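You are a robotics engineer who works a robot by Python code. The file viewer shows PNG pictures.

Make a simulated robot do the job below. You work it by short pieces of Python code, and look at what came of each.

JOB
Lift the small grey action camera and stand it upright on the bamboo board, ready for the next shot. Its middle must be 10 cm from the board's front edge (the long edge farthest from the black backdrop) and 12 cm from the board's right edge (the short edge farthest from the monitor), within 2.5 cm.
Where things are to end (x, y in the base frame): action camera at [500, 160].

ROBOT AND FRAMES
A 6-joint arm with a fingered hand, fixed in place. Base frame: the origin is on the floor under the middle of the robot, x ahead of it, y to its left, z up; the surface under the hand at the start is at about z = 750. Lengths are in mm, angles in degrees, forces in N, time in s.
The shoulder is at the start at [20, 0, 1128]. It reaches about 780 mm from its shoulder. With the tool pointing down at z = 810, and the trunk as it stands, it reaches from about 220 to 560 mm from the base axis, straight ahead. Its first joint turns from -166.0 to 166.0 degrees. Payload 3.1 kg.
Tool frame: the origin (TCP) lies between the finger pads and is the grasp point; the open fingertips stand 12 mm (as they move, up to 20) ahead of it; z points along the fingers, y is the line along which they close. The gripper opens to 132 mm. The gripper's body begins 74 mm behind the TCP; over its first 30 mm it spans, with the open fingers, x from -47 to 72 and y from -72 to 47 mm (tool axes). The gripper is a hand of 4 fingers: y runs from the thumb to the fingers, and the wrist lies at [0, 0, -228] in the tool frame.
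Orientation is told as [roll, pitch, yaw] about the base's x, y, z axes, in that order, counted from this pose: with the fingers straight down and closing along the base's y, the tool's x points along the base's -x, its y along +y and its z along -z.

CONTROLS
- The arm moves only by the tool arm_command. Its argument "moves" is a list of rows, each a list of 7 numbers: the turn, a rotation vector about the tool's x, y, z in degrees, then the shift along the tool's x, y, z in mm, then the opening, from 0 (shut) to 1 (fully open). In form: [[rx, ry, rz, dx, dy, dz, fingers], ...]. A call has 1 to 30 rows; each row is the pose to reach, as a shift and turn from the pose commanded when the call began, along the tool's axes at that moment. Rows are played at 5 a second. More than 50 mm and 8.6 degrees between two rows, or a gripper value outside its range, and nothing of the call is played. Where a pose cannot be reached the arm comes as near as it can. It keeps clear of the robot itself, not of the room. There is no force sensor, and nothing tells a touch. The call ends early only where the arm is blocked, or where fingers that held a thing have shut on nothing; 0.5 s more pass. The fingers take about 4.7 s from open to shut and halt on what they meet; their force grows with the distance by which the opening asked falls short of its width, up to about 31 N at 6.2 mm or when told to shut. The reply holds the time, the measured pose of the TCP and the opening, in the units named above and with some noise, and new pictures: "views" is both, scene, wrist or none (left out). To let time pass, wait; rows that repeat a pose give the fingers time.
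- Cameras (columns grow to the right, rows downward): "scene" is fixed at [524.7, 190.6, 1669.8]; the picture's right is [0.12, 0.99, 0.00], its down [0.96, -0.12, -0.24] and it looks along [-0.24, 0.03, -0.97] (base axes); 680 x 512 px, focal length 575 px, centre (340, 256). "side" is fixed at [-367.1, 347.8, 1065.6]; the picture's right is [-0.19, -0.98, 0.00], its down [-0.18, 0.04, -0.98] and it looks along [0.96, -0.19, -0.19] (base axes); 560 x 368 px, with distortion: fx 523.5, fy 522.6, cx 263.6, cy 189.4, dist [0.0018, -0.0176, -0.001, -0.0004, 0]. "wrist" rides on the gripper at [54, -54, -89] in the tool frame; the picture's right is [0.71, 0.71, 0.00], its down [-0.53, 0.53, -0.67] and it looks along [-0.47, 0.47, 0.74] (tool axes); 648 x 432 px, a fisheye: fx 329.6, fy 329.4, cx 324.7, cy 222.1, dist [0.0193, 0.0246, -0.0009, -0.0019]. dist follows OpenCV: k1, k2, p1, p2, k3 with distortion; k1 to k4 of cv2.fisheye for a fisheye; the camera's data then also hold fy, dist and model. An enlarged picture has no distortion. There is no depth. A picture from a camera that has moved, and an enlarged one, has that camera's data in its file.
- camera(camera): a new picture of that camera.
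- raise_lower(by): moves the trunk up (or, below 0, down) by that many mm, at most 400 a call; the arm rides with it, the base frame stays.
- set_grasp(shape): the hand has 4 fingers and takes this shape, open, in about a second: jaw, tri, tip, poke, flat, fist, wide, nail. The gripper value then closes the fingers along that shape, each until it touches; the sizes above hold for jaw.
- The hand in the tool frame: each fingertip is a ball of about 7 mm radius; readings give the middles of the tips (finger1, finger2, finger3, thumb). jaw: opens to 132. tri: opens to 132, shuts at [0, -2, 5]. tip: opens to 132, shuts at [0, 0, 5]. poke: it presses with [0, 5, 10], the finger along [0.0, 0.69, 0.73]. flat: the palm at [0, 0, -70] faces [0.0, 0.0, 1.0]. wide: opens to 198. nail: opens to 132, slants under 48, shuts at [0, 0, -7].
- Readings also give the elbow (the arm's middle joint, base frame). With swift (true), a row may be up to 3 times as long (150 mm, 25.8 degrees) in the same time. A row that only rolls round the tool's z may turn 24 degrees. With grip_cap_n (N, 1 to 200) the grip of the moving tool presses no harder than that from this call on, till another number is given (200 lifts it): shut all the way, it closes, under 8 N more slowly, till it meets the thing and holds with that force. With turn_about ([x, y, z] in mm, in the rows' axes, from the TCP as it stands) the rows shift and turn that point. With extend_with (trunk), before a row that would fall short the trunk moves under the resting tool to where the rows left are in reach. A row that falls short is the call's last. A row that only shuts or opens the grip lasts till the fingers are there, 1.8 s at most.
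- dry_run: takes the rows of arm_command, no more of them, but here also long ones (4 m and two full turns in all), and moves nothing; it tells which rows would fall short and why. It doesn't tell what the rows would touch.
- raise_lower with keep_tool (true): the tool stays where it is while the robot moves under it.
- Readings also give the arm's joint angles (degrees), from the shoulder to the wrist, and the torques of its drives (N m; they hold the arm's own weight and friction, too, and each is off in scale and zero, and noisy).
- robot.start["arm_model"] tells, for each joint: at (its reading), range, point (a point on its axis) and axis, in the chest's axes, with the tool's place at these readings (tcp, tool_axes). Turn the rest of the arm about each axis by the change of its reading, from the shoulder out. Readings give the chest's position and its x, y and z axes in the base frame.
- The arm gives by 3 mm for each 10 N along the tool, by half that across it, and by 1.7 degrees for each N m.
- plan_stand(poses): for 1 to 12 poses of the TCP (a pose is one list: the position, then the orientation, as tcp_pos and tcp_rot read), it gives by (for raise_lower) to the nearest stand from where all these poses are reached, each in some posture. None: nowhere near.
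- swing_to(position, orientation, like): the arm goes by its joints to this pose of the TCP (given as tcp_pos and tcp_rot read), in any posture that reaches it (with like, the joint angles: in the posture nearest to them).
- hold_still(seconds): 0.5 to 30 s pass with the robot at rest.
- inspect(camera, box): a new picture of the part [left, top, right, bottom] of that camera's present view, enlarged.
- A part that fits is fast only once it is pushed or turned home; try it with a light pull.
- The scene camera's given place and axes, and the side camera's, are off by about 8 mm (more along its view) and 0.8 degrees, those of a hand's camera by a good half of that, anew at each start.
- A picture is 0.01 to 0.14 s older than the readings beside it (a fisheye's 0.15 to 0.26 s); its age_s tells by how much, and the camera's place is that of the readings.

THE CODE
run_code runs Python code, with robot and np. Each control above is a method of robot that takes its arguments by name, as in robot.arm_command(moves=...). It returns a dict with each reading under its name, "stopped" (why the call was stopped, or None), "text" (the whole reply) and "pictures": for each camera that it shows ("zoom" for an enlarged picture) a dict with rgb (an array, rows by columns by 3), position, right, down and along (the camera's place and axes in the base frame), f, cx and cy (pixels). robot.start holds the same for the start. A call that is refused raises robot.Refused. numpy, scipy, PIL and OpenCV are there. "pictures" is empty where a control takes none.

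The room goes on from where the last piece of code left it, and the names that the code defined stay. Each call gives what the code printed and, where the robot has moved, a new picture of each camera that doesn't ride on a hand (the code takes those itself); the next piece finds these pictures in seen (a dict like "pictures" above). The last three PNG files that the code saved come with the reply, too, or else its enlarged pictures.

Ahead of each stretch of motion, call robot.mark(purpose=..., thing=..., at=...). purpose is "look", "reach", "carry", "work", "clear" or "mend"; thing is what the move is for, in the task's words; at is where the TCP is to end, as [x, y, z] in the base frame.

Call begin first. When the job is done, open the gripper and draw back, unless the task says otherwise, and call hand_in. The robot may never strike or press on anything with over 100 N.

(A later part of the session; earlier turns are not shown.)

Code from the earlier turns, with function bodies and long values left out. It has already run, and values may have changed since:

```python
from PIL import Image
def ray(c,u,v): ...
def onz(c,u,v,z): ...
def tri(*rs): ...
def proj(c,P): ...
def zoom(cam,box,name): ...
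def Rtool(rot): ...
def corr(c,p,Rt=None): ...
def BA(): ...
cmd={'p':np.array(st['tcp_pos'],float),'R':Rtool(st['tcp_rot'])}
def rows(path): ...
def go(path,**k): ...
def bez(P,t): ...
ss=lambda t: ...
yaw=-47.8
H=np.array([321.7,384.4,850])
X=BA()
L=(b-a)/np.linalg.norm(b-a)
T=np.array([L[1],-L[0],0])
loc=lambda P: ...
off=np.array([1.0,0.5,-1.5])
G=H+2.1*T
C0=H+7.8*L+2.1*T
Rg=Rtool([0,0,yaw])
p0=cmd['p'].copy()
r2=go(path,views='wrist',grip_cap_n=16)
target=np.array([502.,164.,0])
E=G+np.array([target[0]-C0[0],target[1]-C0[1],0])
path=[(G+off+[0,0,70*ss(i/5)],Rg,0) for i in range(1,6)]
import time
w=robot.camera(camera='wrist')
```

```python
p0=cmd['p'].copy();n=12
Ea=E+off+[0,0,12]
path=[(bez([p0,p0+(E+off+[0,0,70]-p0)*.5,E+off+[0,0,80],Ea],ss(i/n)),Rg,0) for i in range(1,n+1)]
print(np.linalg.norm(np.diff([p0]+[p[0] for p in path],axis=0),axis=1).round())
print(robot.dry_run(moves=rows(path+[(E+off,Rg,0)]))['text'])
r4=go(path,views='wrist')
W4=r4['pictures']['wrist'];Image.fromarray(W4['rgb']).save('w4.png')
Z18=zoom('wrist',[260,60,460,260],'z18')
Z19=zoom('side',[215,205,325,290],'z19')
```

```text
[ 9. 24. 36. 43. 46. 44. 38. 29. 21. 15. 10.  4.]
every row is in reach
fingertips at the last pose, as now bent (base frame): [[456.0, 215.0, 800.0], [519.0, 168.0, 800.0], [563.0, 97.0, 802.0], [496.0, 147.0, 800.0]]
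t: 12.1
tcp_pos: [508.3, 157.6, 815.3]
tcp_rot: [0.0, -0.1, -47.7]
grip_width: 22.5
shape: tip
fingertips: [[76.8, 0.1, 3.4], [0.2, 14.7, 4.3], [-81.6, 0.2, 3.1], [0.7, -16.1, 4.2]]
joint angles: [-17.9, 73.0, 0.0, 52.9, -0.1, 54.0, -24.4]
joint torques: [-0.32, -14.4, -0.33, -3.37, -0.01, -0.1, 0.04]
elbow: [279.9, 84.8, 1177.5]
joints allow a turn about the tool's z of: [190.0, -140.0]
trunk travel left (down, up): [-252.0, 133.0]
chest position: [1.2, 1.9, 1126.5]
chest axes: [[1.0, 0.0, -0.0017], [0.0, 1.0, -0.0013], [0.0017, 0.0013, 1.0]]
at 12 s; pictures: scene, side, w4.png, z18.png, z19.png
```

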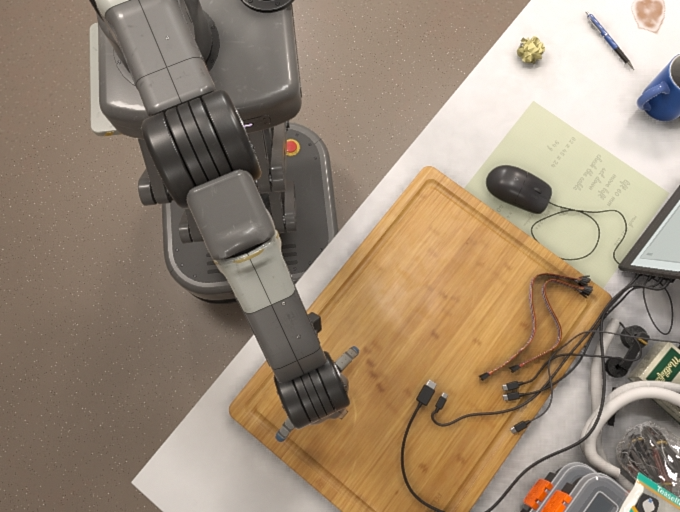

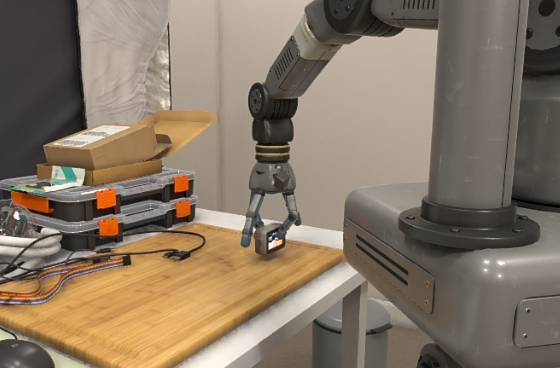

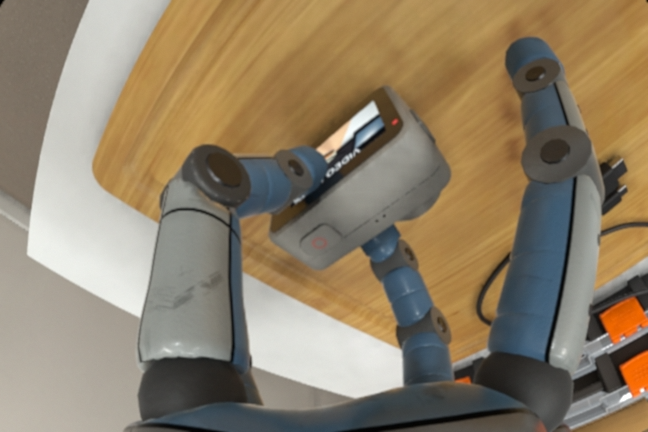

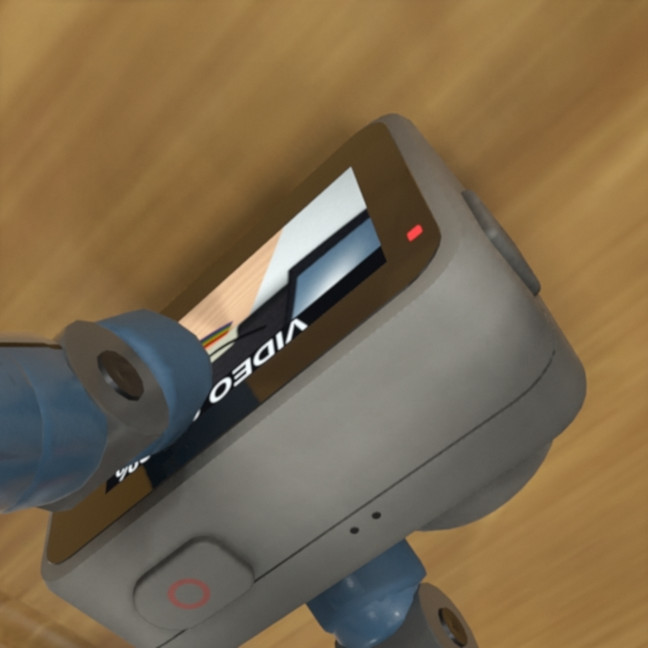

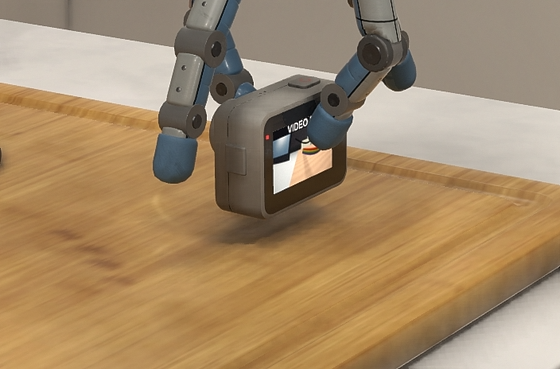

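```python
R4=Rtool(r4['tcp_rot']);c=corr(W4,X[12:18],R4)
Cn=np.array(r4['tcp_pos'])+(C0-np.array(r2['tcp_pos']));print(Cn)
for p in [(168,5),(128,78),(97,150),(110,193),(155,221),(260,281),(320,309),(395,345)]:
    P=onz(c,*p,765);print(p,round((P-Cn)@L,1),round((P-Cn)@T,1))
```

```text
[502.31794181 162.78974599 861.1       ]
(168, 5) -10.2 -92.1
(128, 78) -49.5 -90.3
(97, 150) -98.3 -87.9
(110, 193) -121.6 -69.9
(155, 221) -120.5 -37.4
(260, 281) -117.8 43.2
(320, 309) -113.1 96.3
(395, 345) -110.1 191.1
at 12 s; pictures: none, as the robot has not moved
```

```python
p0=cmd['p'].copy();dz=803.3-r4['tcp_pos'][2]
path=[(p0+3*T*min(1,i/2)+[0,0,dz*f],Rg,0) for i,f in zip(range(1,5),(.3,.65,.88,1))]
robot.mark(purpose='carry',thing='small grey action camera',at=[510.5,159.6,803.5])
r5=go(path,views='none')
Z20=zoom('wrist',[260,60,460,260],'z20')
Z21=zoom('side',[215,205,325,290],'z21')
```

```text
t: 13.3
tcp_pos: [510.6, 160.1, 804.7]
tcp_rot: [0.0, -0.1, -47.7]
grip_width: 22.5
shape: tip
fingertips: [[76.8, 0.1, 3.4], [0.2, 14.7, 4.3], [-81.6, 0.2, 3.1], [0.7, -16.1, 4.2]]
joint angles: [-18.1, 75.6, 0.0, 50.2, -0.1, 54.1, -24.2]
joint torques: [-0.49, -13.96, -0.51, -3.83, 0.01, -0.07, 0.02]
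elbow: [280.8, 84.5, 1163.7]
joints allow a turn about the tool's z of: [190.0, -140.0]
trunk travel left (down, up): [-252.0, 133.0]
chest position: [1.1, 1.9, 1126.5]
chest axes: [[1.0, 0.0, -0.0016], [0.0, 1.0, -0.0012], [0.0016, 0.0012, 1.0]]
at 13 s; pictures: scene, side, z20.png, z21.png
```

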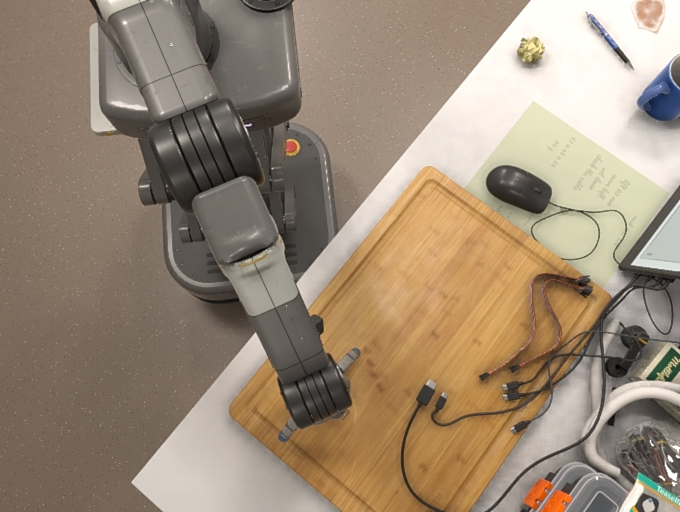

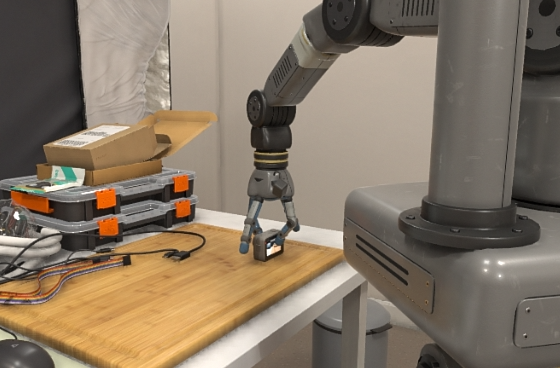

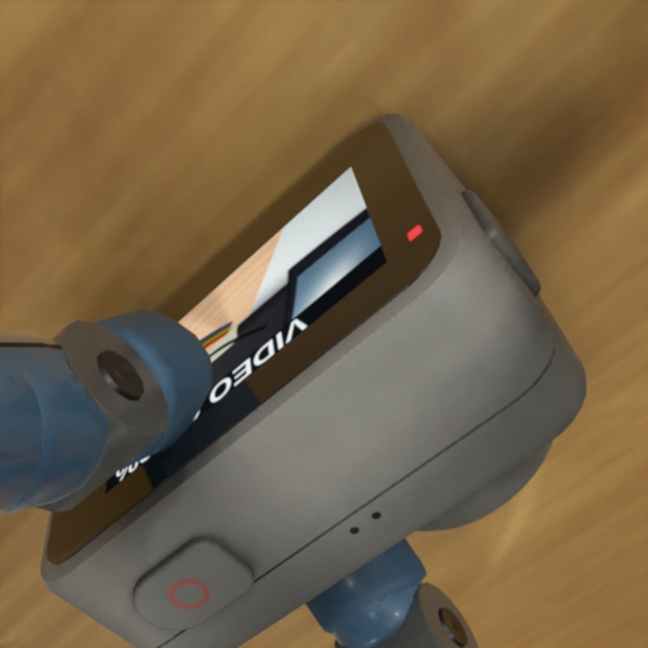

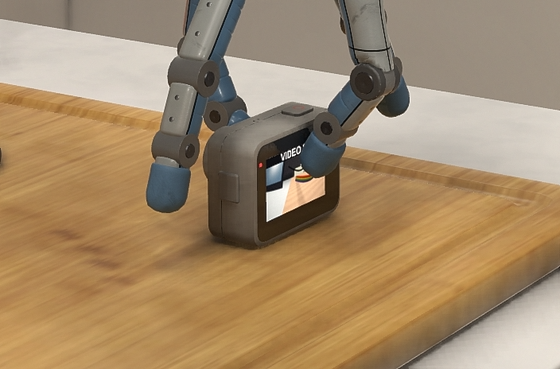

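```python
p0=cmd['p'].copy();F=np.array([390,150,960.]);n=9
robot.mark(purpose='clear',thing='small grey action camera',at=[390,150,960])
path=[(p0,Rg,.45),(p0+[0,0,10],Rg,.49),(p0+[0,0,35],Rg,.53)]
q=p0+[0,0,35]
path+=[(bez([q,q+[0,0,100],F],np.sin(np.pi/2*i/n)),Rg,.53+.47*i/n) for i in range(1,n+1)]
print(np.linalg.norm(np.diff([p0]+[p[0] for p in path],axis=0),axis=1).round())
r6=go(path,views='none')
Z22=zoom('scene',[210,330,400,512],'z22')
Z23=zoom('side',[235,220,305,270],'z23')
```

```text
[ 0. 10. 25. 33. 29. 27. 25. 24. 21. 17. 11.  4.]
t: 17.0
tcp_pos: [389.8, 149.9, 961.0]
tcp_rot: [0.0, -0.2, -47.7]
grip_width: 131.1
shape: tip
fingertips: [[96.4, 0.5, -8.3], [-0.4, 73.5, 5.2], [-93.8, -0.4, -7.9], [-0.2, -73.4, 5.2]]
joint angles: [-22.0, 31.5, 0.0, 100.0, -0.1, 48.4, -20.2]
joint torques: [0.13, -10.08, -0.47, -3.08, 0.05, -0.1, -0.05]
elbow: [180.7, 64.8, 1347.0]
joints allow a turn about the tool's z of: [190.0, -150.0]
trunk travel left (down, up): [-252.0, 133.0]
chest position: [1.3, 1.6, 1127.0]
chest axes: [[1.0, 0.0, -0.0012], [0.0, 1.0, -0.0012], [0.0012, 0.0012, 1.0]]
at 17 s; pictures: scene, side, z22.png, z23.png
```

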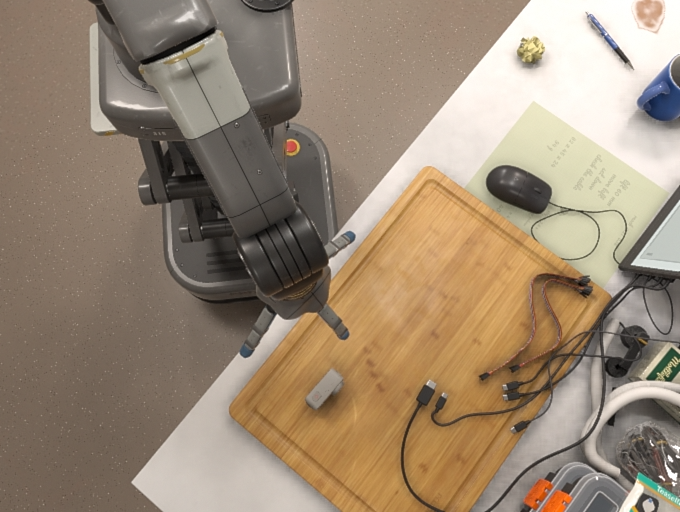

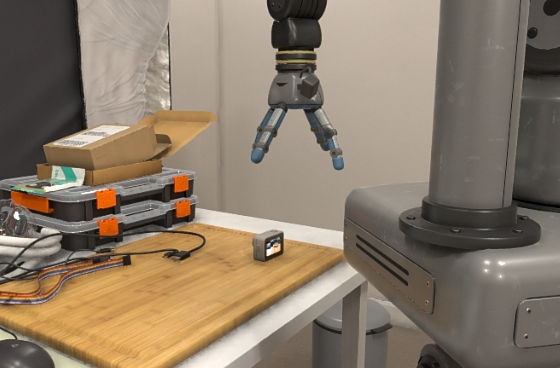

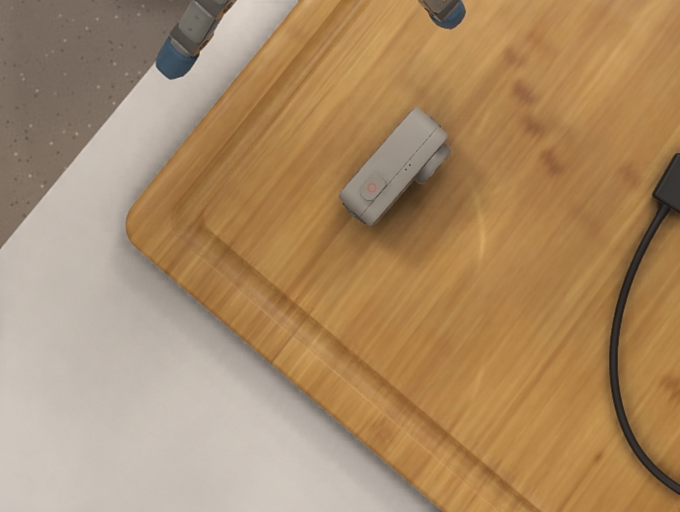

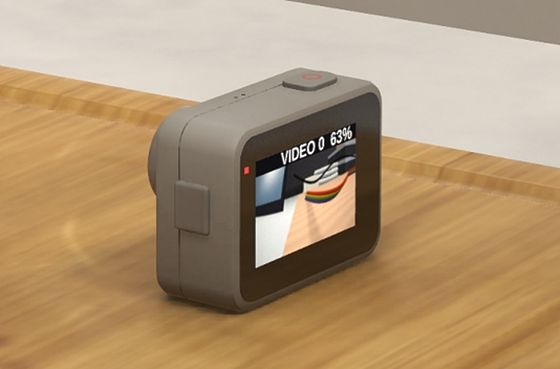

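```python
c=corr(Z22,X[:6])
M=np.mean([onz(c,*p,809) for p in [(416,106),(450,135),(371,227),(338,198)]],axis=0);print(M)
for n,a,b in (('front',(297,2),(135,203)),('right',(140,251),(441,510))):
    A=onz(c,*a,765)[:2];B=onz(c,*b,765)[:2];u=(B-A)/np.linalg.norm(B-A);v=M[:2]-A;print(n,abs(u[0]*v[1]-u[1]*v[0]))
```

```text
[503.78442191 164.26496216 809.        ]
front 99.75233396851627
right 120.51514723275596
at 17 s; pictures: none, as the robot has not moved
```

Request:
hand_in()

```text
Handed in.
```

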